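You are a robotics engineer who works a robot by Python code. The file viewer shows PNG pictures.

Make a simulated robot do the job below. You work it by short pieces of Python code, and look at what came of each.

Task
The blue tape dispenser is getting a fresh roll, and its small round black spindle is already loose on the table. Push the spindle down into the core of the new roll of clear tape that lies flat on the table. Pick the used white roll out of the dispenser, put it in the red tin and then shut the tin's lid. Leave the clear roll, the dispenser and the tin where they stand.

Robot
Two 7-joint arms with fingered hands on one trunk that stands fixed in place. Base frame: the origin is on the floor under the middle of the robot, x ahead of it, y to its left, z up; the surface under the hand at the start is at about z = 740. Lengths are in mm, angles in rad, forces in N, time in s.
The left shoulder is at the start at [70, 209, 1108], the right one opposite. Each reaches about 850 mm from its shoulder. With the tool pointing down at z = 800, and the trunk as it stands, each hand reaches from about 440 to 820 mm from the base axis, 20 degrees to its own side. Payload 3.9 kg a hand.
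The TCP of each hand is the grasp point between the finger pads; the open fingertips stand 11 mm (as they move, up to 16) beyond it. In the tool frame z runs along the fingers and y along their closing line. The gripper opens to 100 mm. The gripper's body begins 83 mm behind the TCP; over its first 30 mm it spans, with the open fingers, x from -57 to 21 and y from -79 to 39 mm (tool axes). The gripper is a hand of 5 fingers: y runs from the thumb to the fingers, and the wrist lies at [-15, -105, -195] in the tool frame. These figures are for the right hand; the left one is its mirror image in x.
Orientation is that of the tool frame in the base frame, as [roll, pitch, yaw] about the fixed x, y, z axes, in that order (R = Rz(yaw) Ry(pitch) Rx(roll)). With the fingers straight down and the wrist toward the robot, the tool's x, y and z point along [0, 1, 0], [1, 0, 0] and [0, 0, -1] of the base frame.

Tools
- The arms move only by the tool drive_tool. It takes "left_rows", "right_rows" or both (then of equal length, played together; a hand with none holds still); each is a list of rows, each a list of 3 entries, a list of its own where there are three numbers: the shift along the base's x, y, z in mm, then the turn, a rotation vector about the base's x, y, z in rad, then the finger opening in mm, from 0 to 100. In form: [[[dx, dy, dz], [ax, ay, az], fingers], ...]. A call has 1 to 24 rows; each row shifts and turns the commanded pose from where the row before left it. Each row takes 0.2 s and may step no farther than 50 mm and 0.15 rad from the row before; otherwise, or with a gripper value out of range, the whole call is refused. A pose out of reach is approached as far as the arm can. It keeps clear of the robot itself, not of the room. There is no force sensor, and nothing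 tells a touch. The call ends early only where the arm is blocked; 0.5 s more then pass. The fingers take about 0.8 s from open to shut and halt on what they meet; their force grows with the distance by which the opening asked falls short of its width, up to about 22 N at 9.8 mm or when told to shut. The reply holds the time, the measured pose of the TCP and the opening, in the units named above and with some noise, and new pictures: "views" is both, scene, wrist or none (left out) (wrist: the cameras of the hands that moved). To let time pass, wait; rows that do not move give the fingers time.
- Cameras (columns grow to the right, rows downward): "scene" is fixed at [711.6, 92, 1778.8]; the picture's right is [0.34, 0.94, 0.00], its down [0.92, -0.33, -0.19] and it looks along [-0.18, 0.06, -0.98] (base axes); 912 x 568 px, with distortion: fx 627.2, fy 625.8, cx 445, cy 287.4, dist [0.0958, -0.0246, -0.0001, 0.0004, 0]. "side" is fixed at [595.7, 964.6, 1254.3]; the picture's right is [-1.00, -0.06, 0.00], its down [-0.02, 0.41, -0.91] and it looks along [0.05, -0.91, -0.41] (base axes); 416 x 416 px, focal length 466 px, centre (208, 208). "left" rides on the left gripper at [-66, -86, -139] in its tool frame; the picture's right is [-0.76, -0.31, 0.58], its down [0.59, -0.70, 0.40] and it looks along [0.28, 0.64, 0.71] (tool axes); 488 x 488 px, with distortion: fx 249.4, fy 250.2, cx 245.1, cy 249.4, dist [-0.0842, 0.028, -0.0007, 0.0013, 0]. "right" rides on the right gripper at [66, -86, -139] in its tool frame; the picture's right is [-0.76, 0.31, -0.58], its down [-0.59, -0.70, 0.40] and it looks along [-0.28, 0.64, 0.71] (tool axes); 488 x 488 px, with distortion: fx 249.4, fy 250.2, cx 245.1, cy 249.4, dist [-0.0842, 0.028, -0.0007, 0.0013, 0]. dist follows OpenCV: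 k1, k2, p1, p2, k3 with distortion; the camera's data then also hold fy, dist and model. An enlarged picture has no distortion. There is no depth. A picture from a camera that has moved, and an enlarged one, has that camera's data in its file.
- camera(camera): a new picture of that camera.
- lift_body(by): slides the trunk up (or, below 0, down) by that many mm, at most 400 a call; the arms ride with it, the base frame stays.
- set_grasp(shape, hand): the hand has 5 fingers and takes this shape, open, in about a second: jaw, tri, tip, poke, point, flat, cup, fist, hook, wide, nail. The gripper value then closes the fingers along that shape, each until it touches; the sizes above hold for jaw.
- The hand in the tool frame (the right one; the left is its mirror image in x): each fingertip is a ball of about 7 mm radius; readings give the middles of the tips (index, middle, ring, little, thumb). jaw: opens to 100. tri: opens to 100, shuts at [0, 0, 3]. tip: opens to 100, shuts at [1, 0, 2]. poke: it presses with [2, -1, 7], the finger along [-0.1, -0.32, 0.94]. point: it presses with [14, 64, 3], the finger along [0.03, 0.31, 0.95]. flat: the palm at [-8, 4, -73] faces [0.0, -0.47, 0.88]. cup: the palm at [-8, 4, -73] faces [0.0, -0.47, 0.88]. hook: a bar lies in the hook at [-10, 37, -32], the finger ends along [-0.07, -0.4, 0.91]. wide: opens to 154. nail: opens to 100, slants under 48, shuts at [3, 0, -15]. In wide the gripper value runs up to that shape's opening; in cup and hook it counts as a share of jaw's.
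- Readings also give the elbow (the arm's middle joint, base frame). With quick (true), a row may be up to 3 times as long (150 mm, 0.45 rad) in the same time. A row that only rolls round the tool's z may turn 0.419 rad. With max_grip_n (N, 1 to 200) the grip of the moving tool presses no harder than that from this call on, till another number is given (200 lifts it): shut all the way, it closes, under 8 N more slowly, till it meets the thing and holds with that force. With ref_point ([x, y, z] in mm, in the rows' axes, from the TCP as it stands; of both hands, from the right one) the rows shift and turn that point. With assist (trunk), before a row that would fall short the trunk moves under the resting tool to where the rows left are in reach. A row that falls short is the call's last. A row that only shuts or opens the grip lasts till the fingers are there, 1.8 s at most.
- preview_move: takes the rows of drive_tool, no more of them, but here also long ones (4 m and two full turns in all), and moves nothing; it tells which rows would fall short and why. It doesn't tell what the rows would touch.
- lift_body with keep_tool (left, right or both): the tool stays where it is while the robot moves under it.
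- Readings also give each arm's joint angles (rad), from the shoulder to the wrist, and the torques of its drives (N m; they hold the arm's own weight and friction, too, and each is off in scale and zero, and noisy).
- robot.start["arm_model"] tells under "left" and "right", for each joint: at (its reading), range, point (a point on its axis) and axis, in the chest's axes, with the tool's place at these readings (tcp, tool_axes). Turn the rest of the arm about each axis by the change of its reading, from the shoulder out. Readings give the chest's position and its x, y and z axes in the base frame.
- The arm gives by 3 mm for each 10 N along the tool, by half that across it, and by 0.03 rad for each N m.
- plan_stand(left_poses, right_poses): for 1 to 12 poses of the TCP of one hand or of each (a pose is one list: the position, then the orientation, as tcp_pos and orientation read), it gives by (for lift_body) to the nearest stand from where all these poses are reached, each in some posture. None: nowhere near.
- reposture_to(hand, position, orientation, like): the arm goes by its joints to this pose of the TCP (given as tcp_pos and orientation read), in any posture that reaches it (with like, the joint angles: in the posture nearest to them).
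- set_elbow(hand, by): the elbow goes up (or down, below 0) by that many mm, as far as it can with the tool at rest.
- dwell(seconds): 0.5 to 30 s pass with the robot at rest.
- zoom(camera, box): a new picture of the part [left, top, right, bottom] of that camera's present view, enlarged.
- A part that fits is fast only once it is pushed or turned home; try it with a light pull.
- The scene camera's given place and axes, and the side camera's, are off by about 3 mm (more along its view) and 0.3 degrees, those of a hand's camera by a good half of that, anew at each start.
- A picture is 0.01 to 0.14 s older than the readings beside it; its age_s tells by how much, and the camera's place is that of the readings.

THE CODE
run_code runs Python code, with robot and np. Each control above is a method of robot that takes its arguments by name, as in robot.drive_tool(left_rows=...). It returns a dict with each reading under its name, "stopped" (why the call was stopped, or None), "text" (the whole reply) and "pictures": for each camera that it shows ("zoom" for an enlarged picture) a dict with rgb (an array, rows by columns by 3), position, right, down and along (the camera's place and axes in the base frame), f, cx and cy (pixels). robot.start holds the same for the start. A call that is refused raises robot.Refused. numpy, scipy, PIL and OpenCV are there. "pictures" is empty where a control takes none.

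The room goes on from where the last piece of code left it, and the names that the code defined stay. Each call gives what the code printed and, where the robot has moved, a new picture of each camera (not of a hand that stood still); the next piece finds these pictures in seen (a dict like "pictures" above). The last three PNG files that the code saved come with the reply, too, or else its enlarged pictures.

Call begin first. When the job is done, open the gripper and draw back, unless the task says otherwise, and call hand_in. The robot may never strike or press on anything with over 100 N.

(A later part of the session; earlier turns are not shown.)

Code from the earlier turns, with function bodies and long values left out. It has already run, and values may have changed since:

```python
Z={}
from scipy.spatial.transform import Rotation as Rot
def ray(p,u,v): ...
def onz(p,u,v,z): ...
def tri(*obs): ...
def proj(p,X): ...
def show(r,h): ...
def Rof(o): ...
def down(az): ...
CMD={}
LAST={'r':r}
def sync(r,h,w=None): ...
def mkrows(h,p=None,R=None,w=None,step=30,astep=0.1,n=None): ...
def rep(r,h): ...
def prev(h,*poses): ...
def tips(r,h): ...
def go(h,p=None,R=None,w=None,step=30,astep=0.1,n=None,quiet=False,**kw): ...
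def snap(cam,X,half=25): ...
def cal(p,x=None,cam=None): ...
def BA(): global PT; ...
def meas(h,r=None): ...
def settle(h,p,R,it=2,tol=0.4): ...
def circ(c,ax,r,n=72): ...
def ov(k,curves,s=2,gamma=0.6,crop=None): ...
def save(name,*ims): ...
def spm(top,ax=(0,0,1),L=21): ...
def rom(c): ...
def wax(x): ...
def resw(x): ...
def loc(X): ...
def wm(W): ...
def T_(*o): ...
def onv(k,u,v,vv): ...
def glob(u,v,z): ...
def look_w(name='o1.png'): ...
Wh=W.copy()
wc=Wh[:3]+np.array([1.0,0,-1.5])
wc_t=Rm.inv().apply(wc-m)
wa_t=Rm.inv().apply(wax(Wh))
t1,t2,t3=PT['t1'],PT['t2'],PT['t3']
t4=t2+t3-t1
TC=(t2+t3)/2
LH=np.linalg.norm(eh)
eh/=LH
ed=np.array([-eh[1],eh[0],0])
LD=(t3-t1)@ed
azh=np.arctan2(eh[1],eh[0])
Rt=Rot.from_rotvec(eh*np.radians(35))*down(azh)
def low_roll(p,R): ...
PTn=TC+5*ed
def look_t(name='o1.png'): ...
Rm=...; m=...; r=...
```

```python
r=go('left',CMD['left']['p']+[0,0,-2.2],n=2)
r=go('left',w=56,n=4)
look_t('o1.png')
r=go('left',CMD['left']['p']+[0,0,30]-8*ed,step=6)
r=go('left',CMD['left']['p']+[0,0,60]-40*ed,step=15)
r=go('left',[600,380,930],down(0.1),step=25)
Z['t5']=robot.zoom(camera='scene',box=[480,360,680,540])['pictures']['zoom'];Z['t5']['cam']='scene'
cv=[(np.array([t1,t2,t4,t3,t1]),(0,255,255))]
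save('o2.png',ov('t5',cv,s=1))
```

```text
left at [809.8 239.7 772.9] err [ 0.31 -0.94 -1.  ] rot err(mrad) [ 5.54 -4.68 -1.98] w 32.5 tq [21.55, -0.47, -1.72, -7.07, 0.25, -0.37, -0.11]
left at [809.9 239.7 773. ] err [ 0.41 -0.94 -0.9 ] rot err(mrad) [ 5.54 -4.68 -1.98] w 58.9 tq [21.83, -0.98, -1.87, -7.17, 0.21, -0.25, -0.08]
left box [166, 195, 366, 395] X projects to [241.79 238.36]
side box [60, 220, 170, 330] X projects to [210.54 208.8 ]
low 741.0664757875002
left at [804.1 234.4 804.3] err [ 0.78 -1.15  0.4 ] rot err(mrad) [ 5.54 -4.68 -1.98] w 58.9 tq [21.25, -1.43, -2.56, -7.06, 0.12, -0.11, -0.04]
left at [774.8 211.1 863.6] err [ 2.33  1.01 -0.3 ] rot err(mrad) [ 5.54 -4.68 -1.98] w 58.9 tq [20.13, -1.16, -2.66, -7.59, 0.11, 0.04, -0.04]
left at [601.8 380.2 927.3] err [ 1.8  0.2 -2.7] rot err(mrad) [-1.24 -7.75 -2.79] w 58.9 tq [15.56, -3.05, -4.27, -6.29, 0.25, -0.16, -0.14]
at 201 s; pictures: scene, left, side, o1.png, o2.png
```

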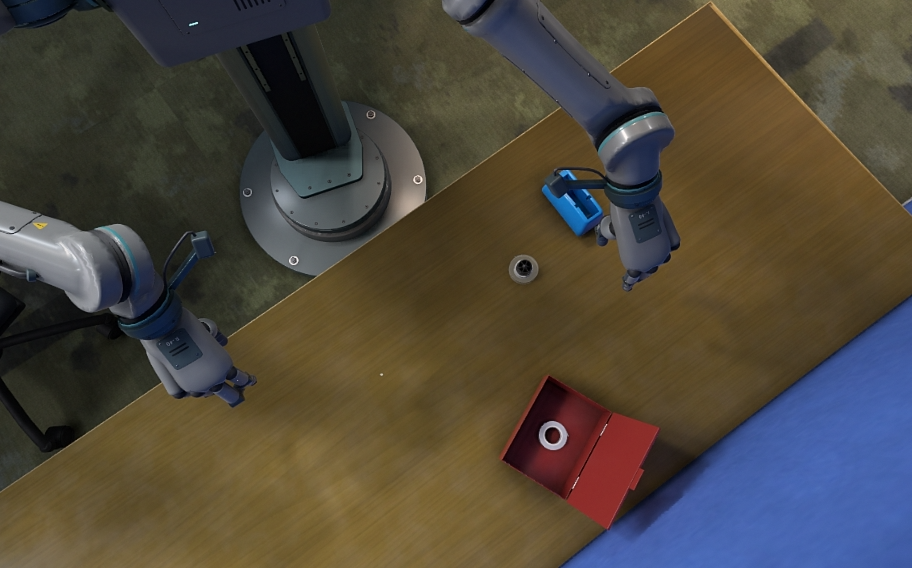

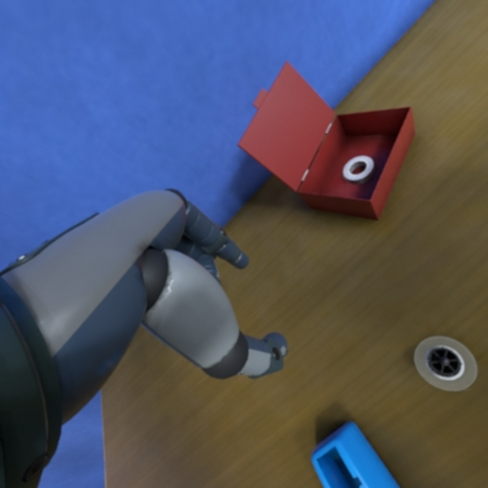

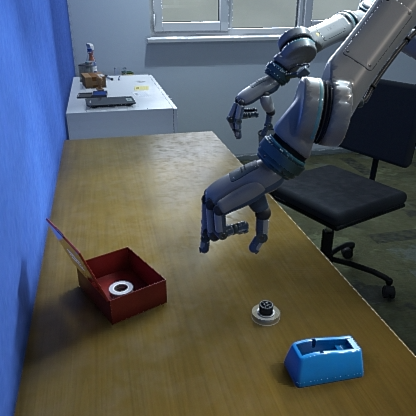

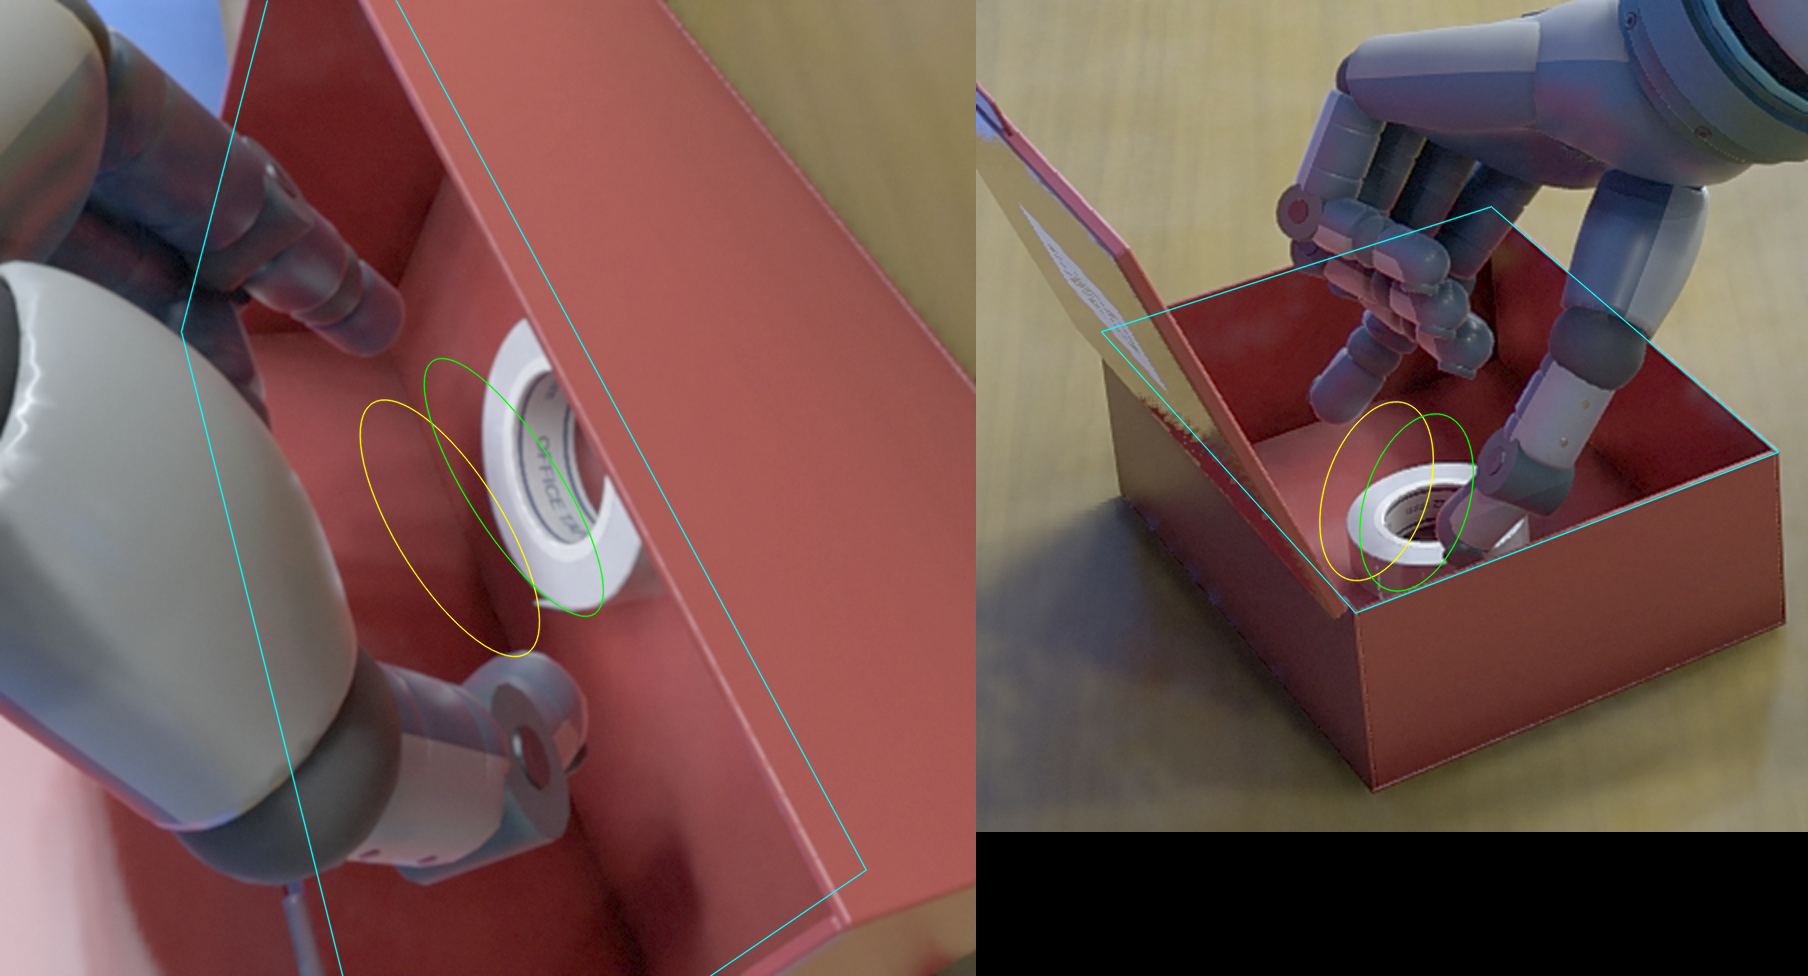

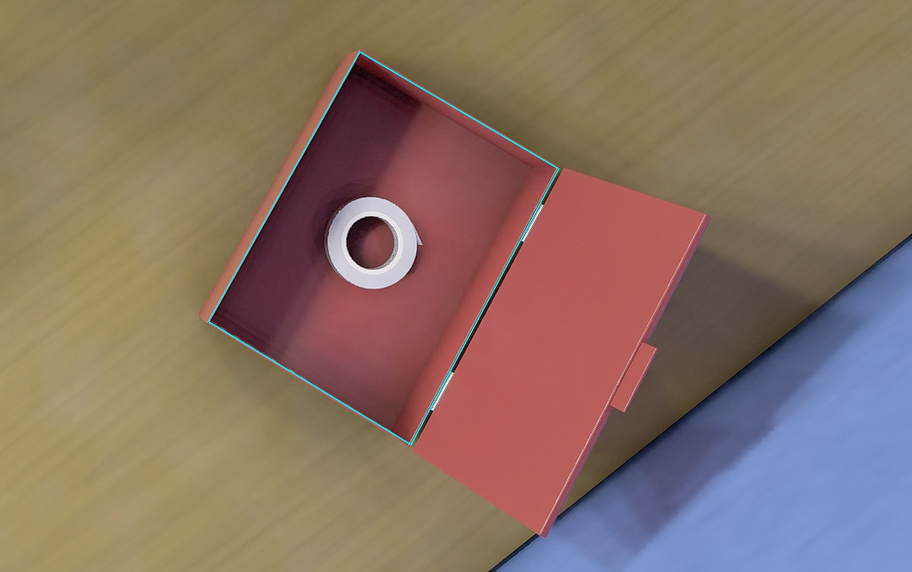

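```python
sc=dict(robot.start['pictures']['scene']);sc['cam']='scene'
print('table far edge',onz(cal(sc),560,567,740),onz(cal(sc),700,459,740),onz(cal(sc),911,295,740))
Hh=(t3+t4)/2;Hh[2]=789.5
def lloc(X): d=np.array(X)-Hh;return np.array([d@eh,d@ed,d[2]])
for n in ('l1','l2'):
    q=lloc(PT[n]);print(n,q,np.hypot(q[1],q[2]),np.degrees(np.arctan2(q[2],-q[1])))
q=T_(('tin',655,347),('s_tin',76,108));print(q,lloc(q[0]))
zz=np.array([0,0,1.])
def ldir(th): return -np.cos(th)*ed+np.sin(th)*zz
def ndir(th): return np.sin(th)*ed+np.cos(th)*zz
def Rlid(pitch,az): 
    return Rot.from_rotvec(np.array([np.sin(az),-np.cos(az),0])*pitch)*down(az)
azd=np.arctan2(ed[1],ed[0])
for pitch in (20,30,40):
  for s_ in (-50,):
    R=Rlid(np.radians(pitch),azd);print(pitch,s_,R.apply([0,0,1]))
    P=lambda th:Hh+s_*eh+110*ldir(np.radians(th))
    prev('left',(P(111)+[0,0,40]-40*ed,R),(P(111)+[0,0,30],R),(P(111),R),(P(80),R),(P(40),R),(P(0),R))
```

```text
table far edge [990.22 176.4  740.  ] [915.39 442.61 740.  ] [786.36 862.69 740.  ]
l1 [-75.85  40.85 105.05] 112.71650370431702 111.25015721967011
l2 [ 75.55  41.66 105.75] 113.66049924683678 111.50175449567256
(array([872.64, 311.88, 903.87]), array([0.68, 0.68])) [-14.67  44.28 114.37]
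20 -50 [ 0.26  0.22 -0.94]
left hand would fall short: row 1, 2, 3, 4, 5, 6 (row 1: the arm would meet the robot's body; short by 67.0 mm and 0.209 rad; another posture of the arm reaches the last pose; with assist the robot looks for a place from which the rows are in reach)
left fingertips at the last pose, as now bent (base frame): [[759.0, 264.0, 798.0], [709.0, 234.0, 815.0], [694.0, 240.0, 822.0], [687.0, 247.0, 830.0], [707.0, 221.0, 774.0]]
30 -50 [ 0.39  0.32 -0.87]
left hand would fall short: row 1, 2, 3, 4, 5 (row 1: the arm would meet the robot's body; short by 83.0 mm and 0.297 rad; another posture of the arm reaches the last pose; with assist the robot looks for a place from which the rows are in reach)
left fingertips at the last pose, as now bent (base frame): [[758.0, 262.0, 804.0], [706.0, 232.0, 811.0], [690.0, 237.0, 816.0], [681.0, 242.0, 824.0], [709.0, 223.0, 768.0]]
40 -50 [ 0.5   0.41 -0.77]
every row is in reach
left fingertips at the last pose, as now bent (base frame): [[755.0, 261.0, 809.0], [703.0, 229.0, 806.0], [687.0, 234.0, 810.0], [677.0, 239.0, 816.0], [712.0, 225.0, 764.0]]
at 201 s; pictures: scene, side
```

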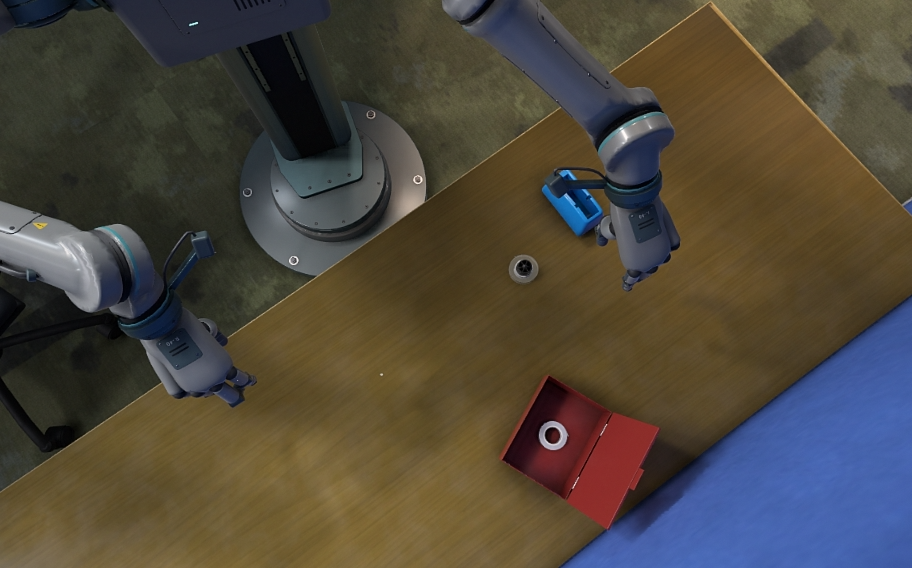

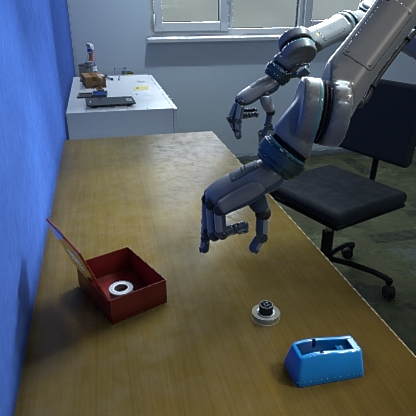

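```python
print(LAST['r']['left_joint angles'],LAST['r']['left_elbow'])
def prevt(h,*poses):
    c=CMD[h];p0=c['p'];R0=c['R'];rows=[]
    for p,R in poses:
        rows.append([(np.array(p)-p0).tolist(),(R*R0.inv()).as_rotvec().tolist(),float(c['w'])]);p0=np.array(p,float);R0=R
    return robot.preview_move(**{h+'_rows':rows})['text'].split('\n')[0][:170]
for az in (azd,0.5,0.3):
  for pitch in (10,20,30):
    s_=-50
    R=Rlid(np.radians(pitch),az);R2=Rlid(np.radians(45),az)
    P=lambda th:Hh+s_*eh+110*ldir(np.radians(th))
    print(round(az,2),pitch,prevt('left',([720,300,940],Rlid(np.radians(40),az)),(P(111)+[0,0,30],Rlid(np.radians(40),az)),(P(111)+[0,0,30],R),(P(111),R),(P(80),R),(P(40),R2),(P(0),R2)))
```

```text
[2.4, -0.127, -0.62, 1.695, -1.89, 0.674, 1.648] [282.1, 187.6, 1300.5]
0.69 10 left hand would fall short: row 3, 4, 5 (row 3: the arm is stretched; short by 1.0 mm and 0.297 rad; another posture of the arm reaches the last pose; with assist the rob
0.69 20 left hand would fall short: row 3, 4 (row 3: the arm is stretched; short by 3.0 mm and 0.122 rad; another posture of the arm reaches the last pose; with assist the robot 
0.69 30 every row is in reach
0.5 10 left hand would fall short: row 3, 4, 5 (row 3: the arm is stretched; short by 1.0 mm and 0.175 rad; another posture of the arm reaches the last pose; with assist the rob
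0.5 20 left hand would fall short: row 4 (row 4: the arm is stretched; short by 10.0 mm and 0.0 rad; another posture of the arm reaches the last pose; with assist the robot look
0.5 30 every row is in reach
0.3 10 left hand would fall short: row 3, 4 (row 3: the arm is stretched; short by 1.0 mm and 0.14 rad; another posture of the arm reaches the last pose; with assist the robot l
0.3 20 every row is in reach
0.3 30 every row is in reach
at 201 s; pictures: scene, side
```

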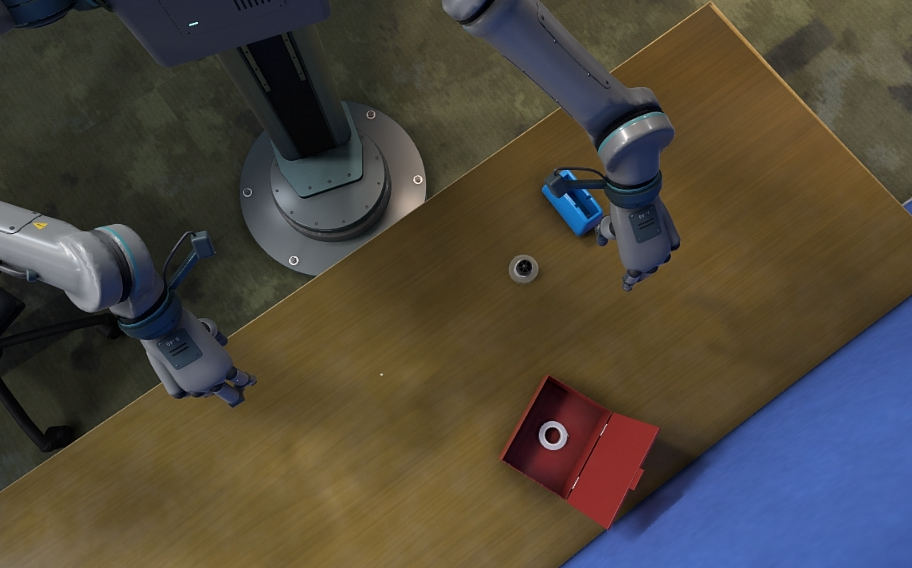

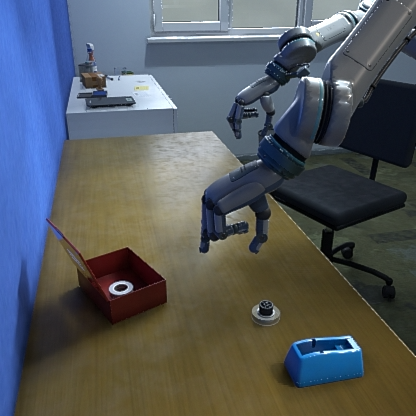

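```python
azl=0.5;s_=-45;a_=21.2
def lidpose(th,pitch,ye,ze,rho=113):
    R=Rlid(np.radians(pitch),azl);e=Hh+s_*eh+rho*ldir(np.radians(th))
    return e-R.apply([0,ye,ze]),R
p0,R0=lidpose(110.6,30,a_-9,-7);pa=p0+25*ldir(np.radians(111))
print(prevt('left',([720,300,940],Rlid(np.radians(40),azl)),(pa,Rlid(np.radians(35),azl)),(pa,R0),(p0,R0),lidpose(80,30,a_-9,-7)))
go('left',[720,300,940],Rlid(np.radians(40),azl),w=28,step=25,astep=0.08,max_grip_n=5)
go('left',pa,Rlid(np.radians(35),azl),step=20)
go('left',pa,R0,step=20)
def lidm(th):
    l=ldir(np.radians(th));return [(np.array([Hh-75*eh,Hh-75*eh+113*l,Hh+75*eh+113*l,Hh+75*eh]),(0,255,255))]
def look_l(th,name='o1.png'):
    r=LAST['r'];T=tips(r,'left');m,Rm=meas('left')
    for i in (0,4):
        d=T[i]-Hh;print('tip',i,'s,rho,n',np.array([d@eh,d@ldir(np.radians(th)),d@ndir(np.radians(th))]))
    Z['z1']=snap('left',m,90);Z['z2']=snap('side',m+[0,0,-15],60)
    ims=[]
    for k in ('z1','z2'):
        q=cal(Z[k]);ims.append(ov(k,lidm(th)+[(np.array([t1,t2,t4,t3,t1]),(0,255,0))]+[(circ(T[i],T[i]-q['position'],7),(255,255,0)) for i in (0,4)]))
    save(name,*ims)
look_l(111.3)
```

```text
every row is in reach
left at [721.8 300.1 938.6] err [ 1.8  0.1 -1.4] rot err(mrad) [ 1.25 -4.4  -2.79] w 25.3 tq [17.38, -3.23, 4.71, -4.91, -0.92, -0.95, -0.05]
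left at [852.7 335.3 906.1] err [ 2.14  0.58 -0.35] rot err(mrad) [ 7.05 -0.39  0.19] w 25.3 tq [22.37, -1.28, 1.52, -7.1, -0.71, -0.53, -0.06]
left at [852.1 335.6 905.9] err [ 1.54  0.88 -0.55] rot err(mrad) [5.74 2.   0.2 ] w 25.3 tq [22.42, -0.87, 1.62, -6.75, -0.74, -0.25, -0.06]
tip 0 s,rho,n [-41.94 137.84  14.5 ]
tip 4 s,rho,n [-49.27 105.75 -12.74]
left box [160, 210, 340, 390] X projects to [246.41 240.67]
side box [9, 189, 129, 309] X projects to [208.78 208.96]
at 206 s; pictures: scene, left, side, o1.png
```

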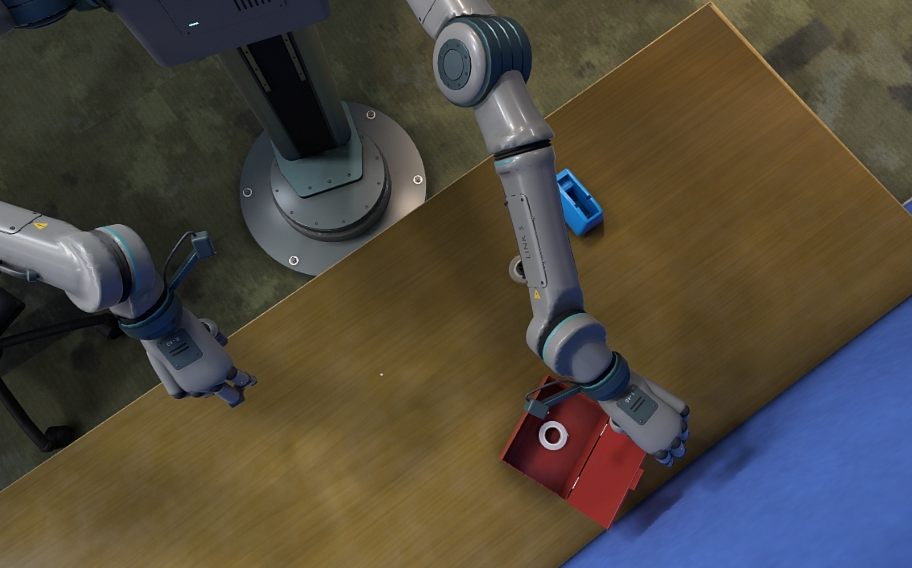

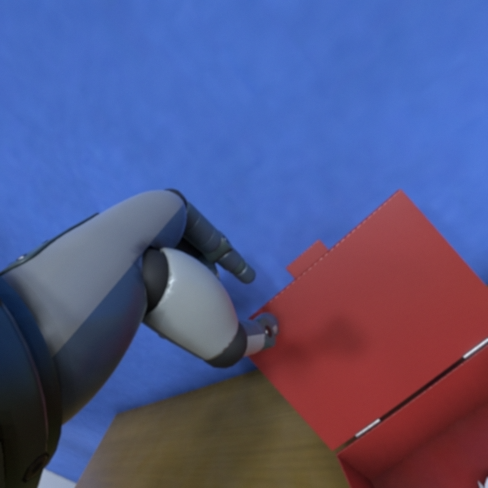

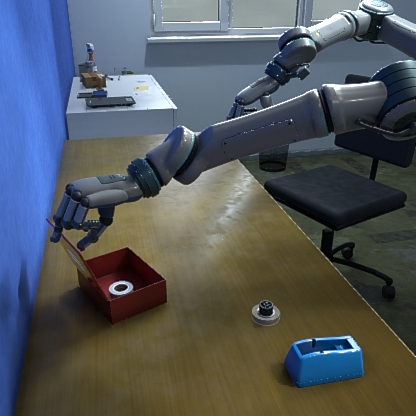

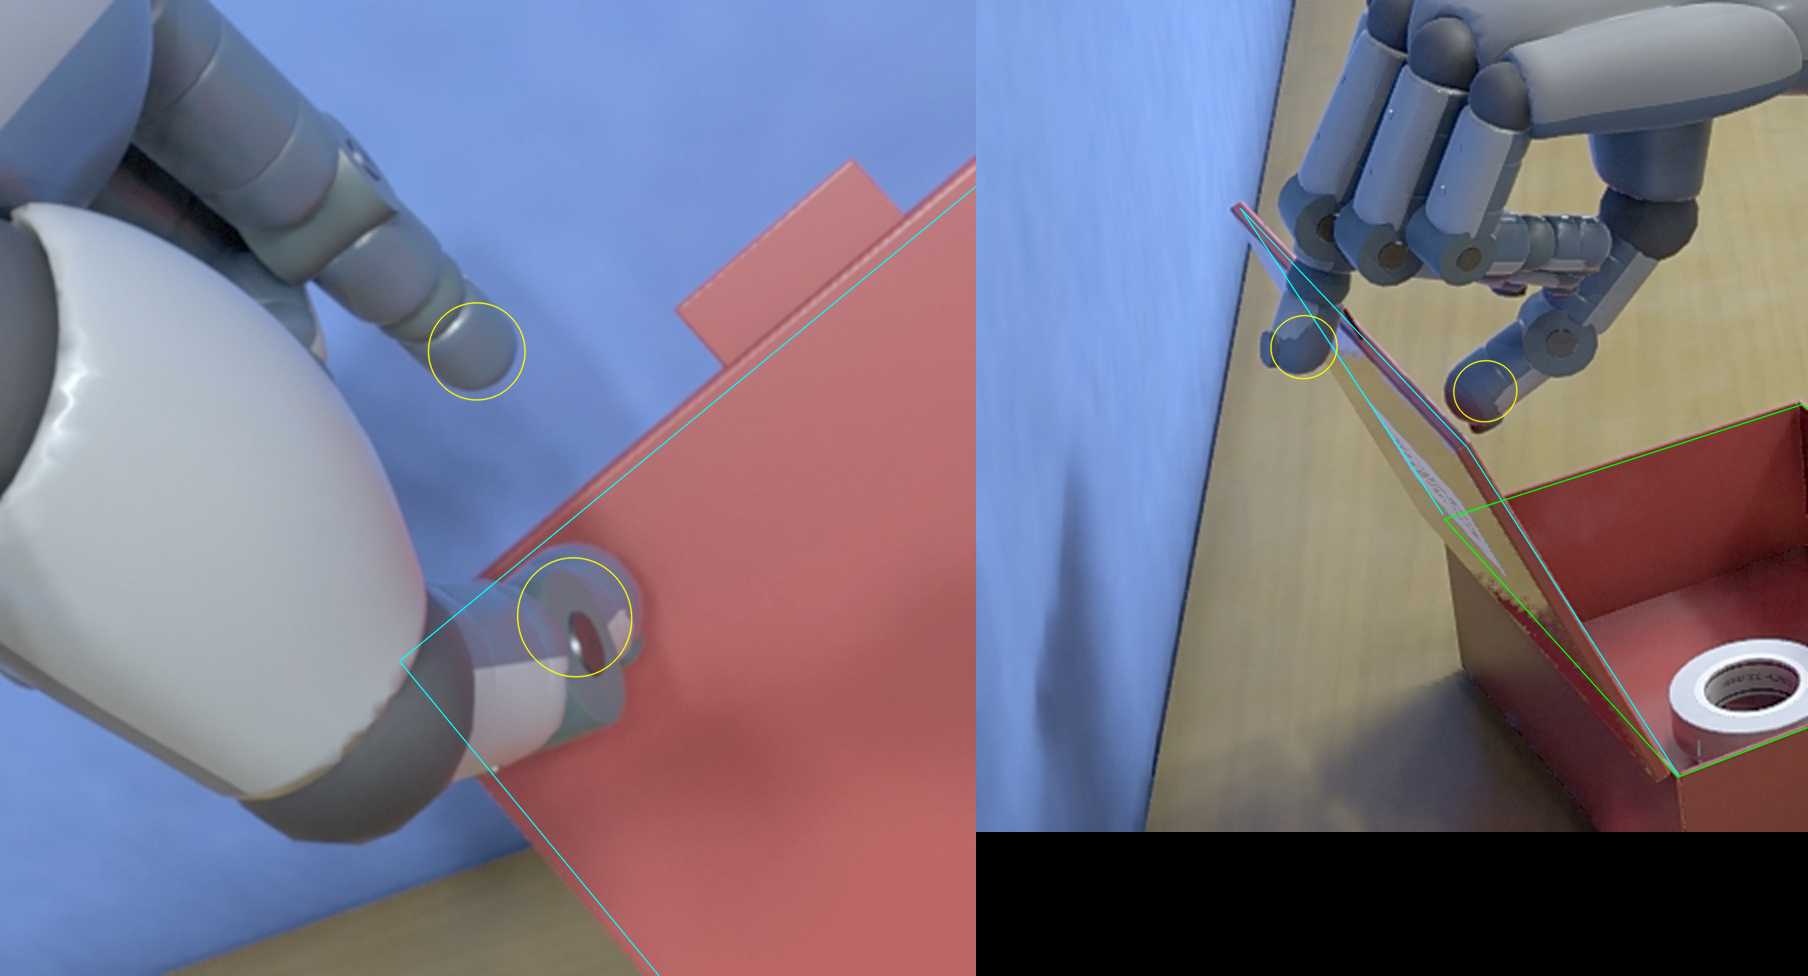

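```python
go('left',p0,R0,step=5)
def arc(seq):
    for q in seq:
        p,R=lidpose(*q);r=go('left',p,R,step=5,astep=0.04,quiet=True)
    rep(r,'left')
def path(h,poses,w=None):
    c=CMD[h];p0=c['p'];R0=c['R'];rows=[];w=c['w'] if w is None else w
    for p,R in poses:
        rows.append([(np.array(p)-p0).tolist(),(R*R0.inv()).as_rotvec().tolist(),float(w)]);p0=np.array(p,float);R0=R
    r=robot.drive_tool(**{h+'_rows':rows});LAST['r']=r
    if r['stopped'] or 'short' in r['text']:
        print(r['text']);sync(r,h,w);raise RuntimeError('stopped')
    CMD[h]=dict(p=p0,R=R0,w=w);rep(r,h);return r
path('left',[lidpose(th,30,a_-9,-7) for th in np.linspace(110.6,98,7)[1:]])
look_l(100,'o1.png')
path('left',[lidpose(th,30,a_-9,-7) for th in np.linspace(98,78,11)[1:]])
look_l(78,'o2.png')
```

```text
left at [843.9 330.  882.8] err [ 0.25  0.98 -0.31] rot err(mrad) [6.7  0.25 0.19] w 25.3 tq [21.36, -1.67, 1.98, -7.46, -0.57, -0.26, -0.12]
left at [825.7 314.7 889.1] err [ 0.59  0.98 -0.14] rot err(mrad) [8.46 1.21 0.19] w 25.3 tq [20.91, -1.9, 2.62, -7.24, -0.62, -0.4, -0.12]
tip 0 s,rho,n [-42.61 109.97  10.97]
tip 4 s,rho,n [-49.98  83.78 -21.97]
left box [162, 208, 342, 388] X projects to [244.5  240.34]
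side box [30, 192, 150, 312] X projects to [210.06 209.47]
left at [796.1 289.3 885.9] err [ 1.24  0.54 -1.97] rot err(mrad) [5.74 2.   0.2 ] w 25.3 tq [20.35, -2.02, 3.3, -6.71, -0.76, -0.7, -0.05]
tip 0 s,rho,n [-41.87 102.79  12.57]
tip 4 s,rho,n [-49.2   90.93 -27.82]
left box [158, 211, 338, 391] X projects to [246.58 240.28]
side box [52, 187, 172, 307] X projects to [209.59 208.15]
at 212 s; pictures: scene, left, side, o1.png, o2.png
```

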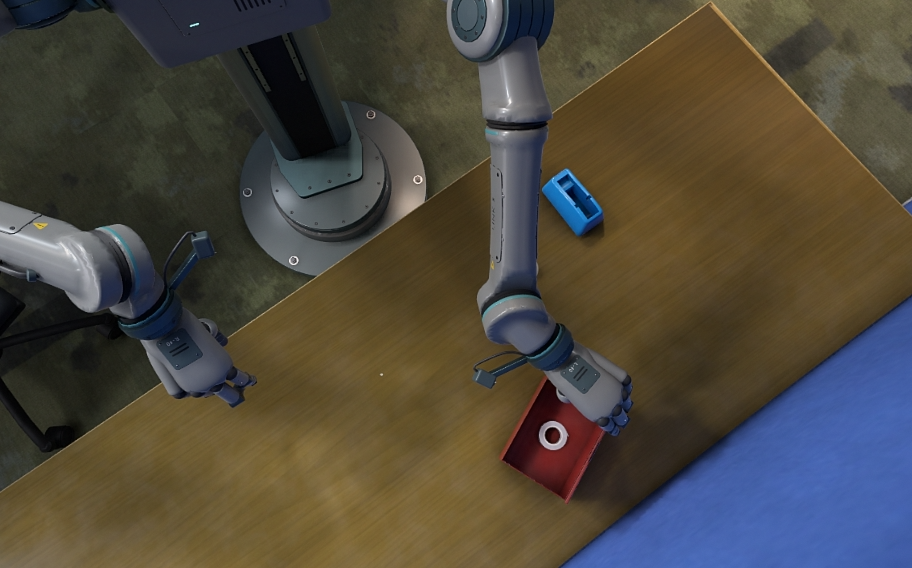

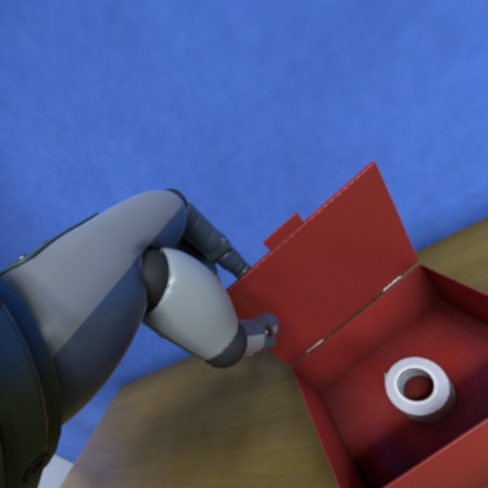

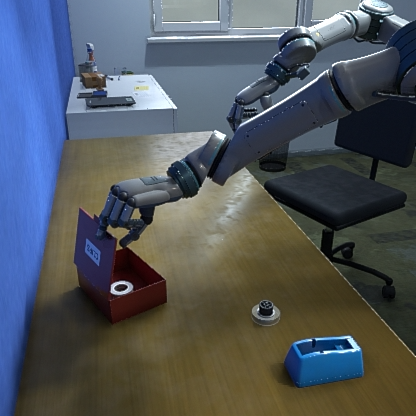

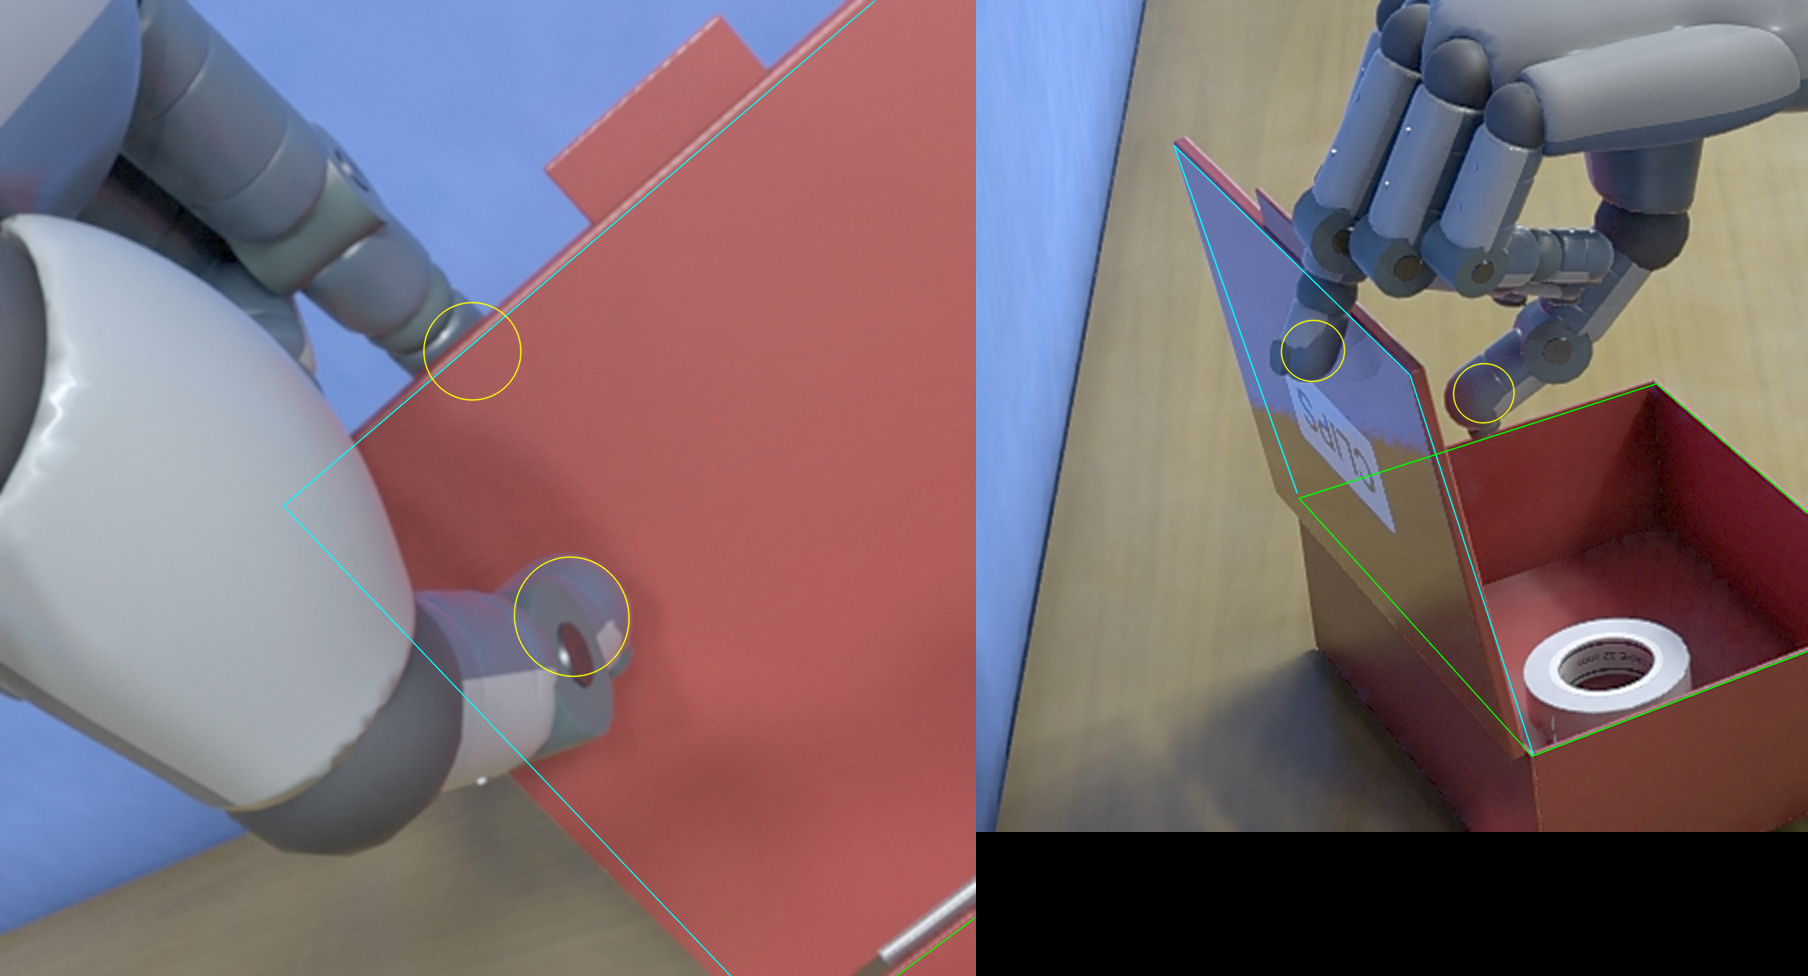

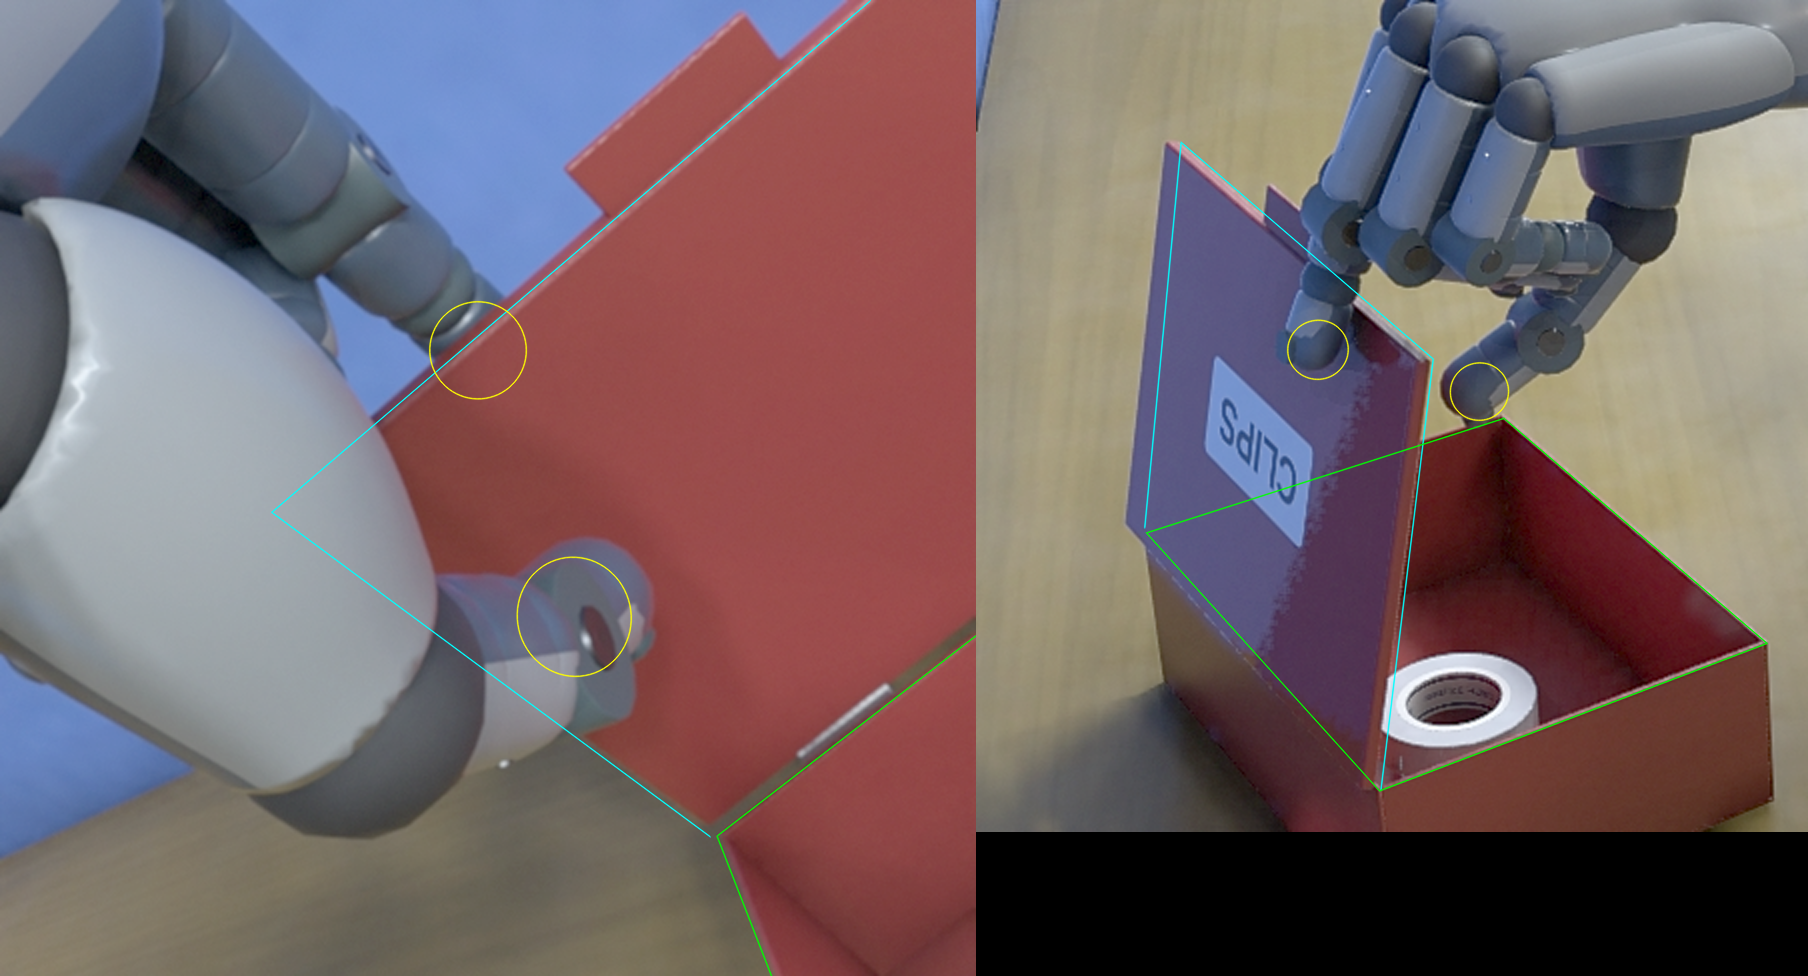

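```python
it=np.array(LAST['r']['left_fingertips'][0]);print(it)
def ipose(th,pitch,rho,n):
    R=Rlid(np.radians(pitch),azl);t=np.radians(th)
    return Hh-42.5*eh+rho*ldir(t)+n*ndir(t)-R.apply(it),R
N=22
ps=[ipose(78+(25-78)*f,30+15*f,104.5-4.5*f,12.5) for f in np.linspace(0,1,N+1)[1:]]
print(prevt('left',*ps[1::2],ipose(10,45,100,12),ipose(0,45,100,8)))
path('left',ps)
look_l(25,'o1.png')
```

```text
[-0.2 21.1  4.4]
every row is in reach
left at [739.8 243.4 830.5] err [ 0.78  1.02 -0.78] rot err(mrad) [ 5.92 -0.41 -1.8 ] w 25.2 tq [18.76, -0.98, 2.89, -4.81, -0.87, -1.08, -0.05]
tip 0 s,rho,n [-42.71  98.61  12.35]
tip 4 s,rho,n [-48.9  114.03 -27.02]
left box [161, 208, 341, 388] X projects to [244.5 240.2]
side box [91, 202, 211, 322] X projects to [211.07 209.07]
at 216 s; pictures: scene, left, side, o1.png
```

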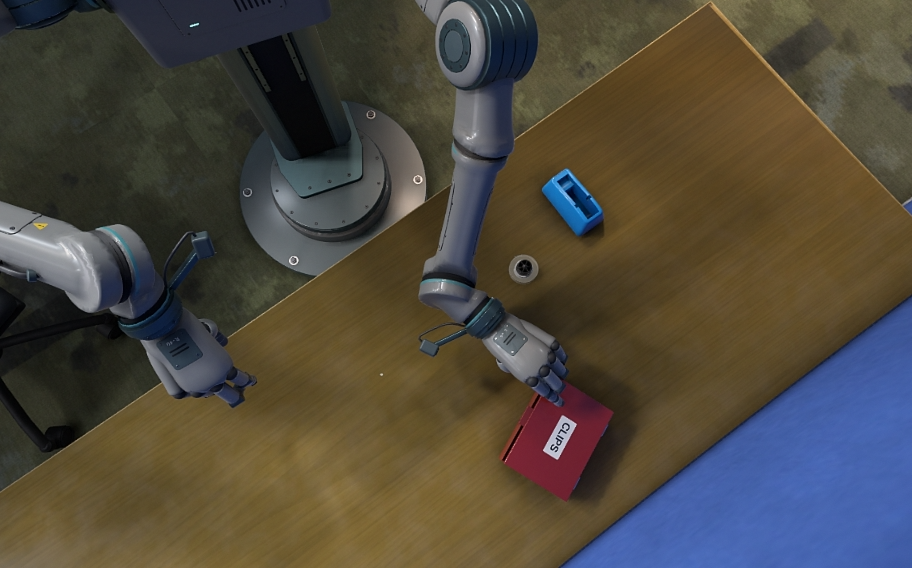

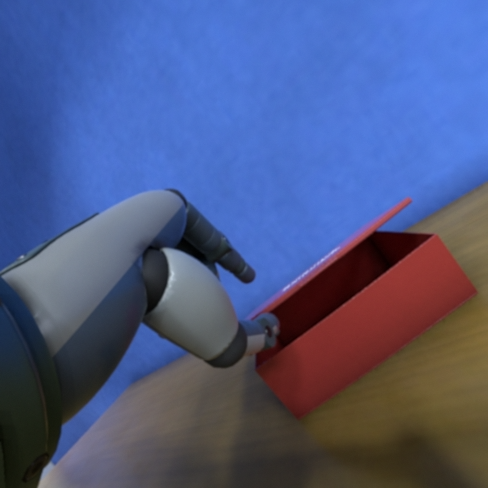

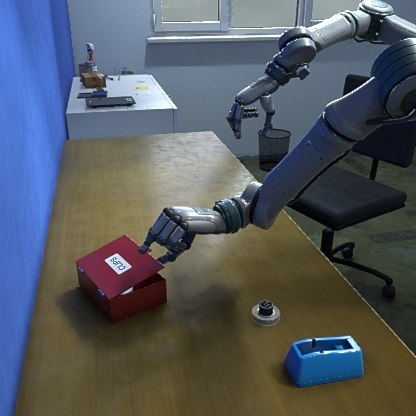

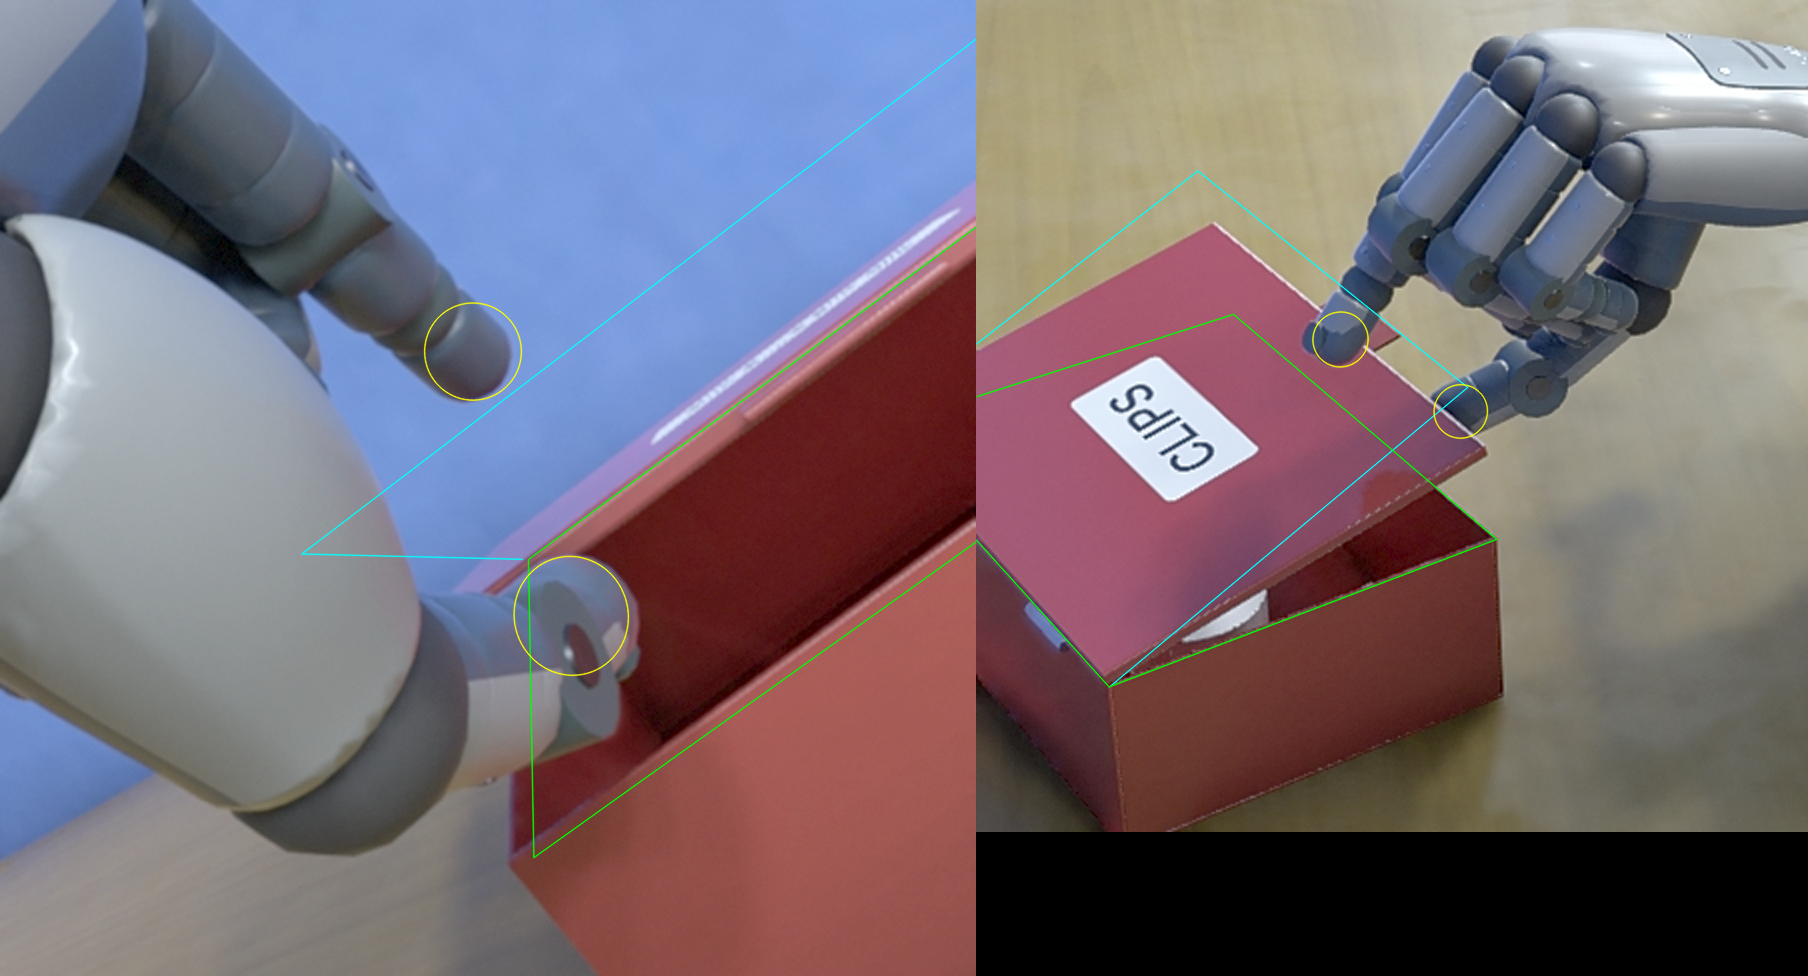

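```python
pc=CMD['left']['p'].copy();Rc=CMD['left']['R']
ps=[(pc-1.5*ed*f+zz*(-15*f),Rc) for f in np.linspace(0,1,8)[1:]]
p1=ps[-1][0]
ps+=[(p1-8*ed*f+zz*(-5*f),Rc) for f in np.linspace(0,1,9)[1:]]
r=path('left',ps)
r=go('left',n=3)
look_l(0,'o1.png')
```

```text
left at [732.4 236.7 811.2] err [ 0.7   0.37 -0.08] rot err(mrad) [ 5.92 -0.41 -1.8 ] w 25.1 tq [19.35, -0.63, 3.14, -4.43, -0.76, -1.0, -0.07]
left at [732.5 236.9 811.1] err [ 0.8   0.57 -0.18] rot err(mrad) [ 4.16 -1.37 -0.8 ] w 25.1 tq [18.92, -0.81, 3.2, -4.39, -0.75, -0.97, -0.09]
tip 0 s,rho,n [-42.38  93.92  33.47]
tip 4 s,rho,n [-49.14 125.78   2.96]
left box [161, 209, 341, 389] X projects to [246.39 239.49]
side box [96, 209, 216, 329] X projects to [211.25 210.31]
at 220 s; pictures: scene, left, side, o1.png
```

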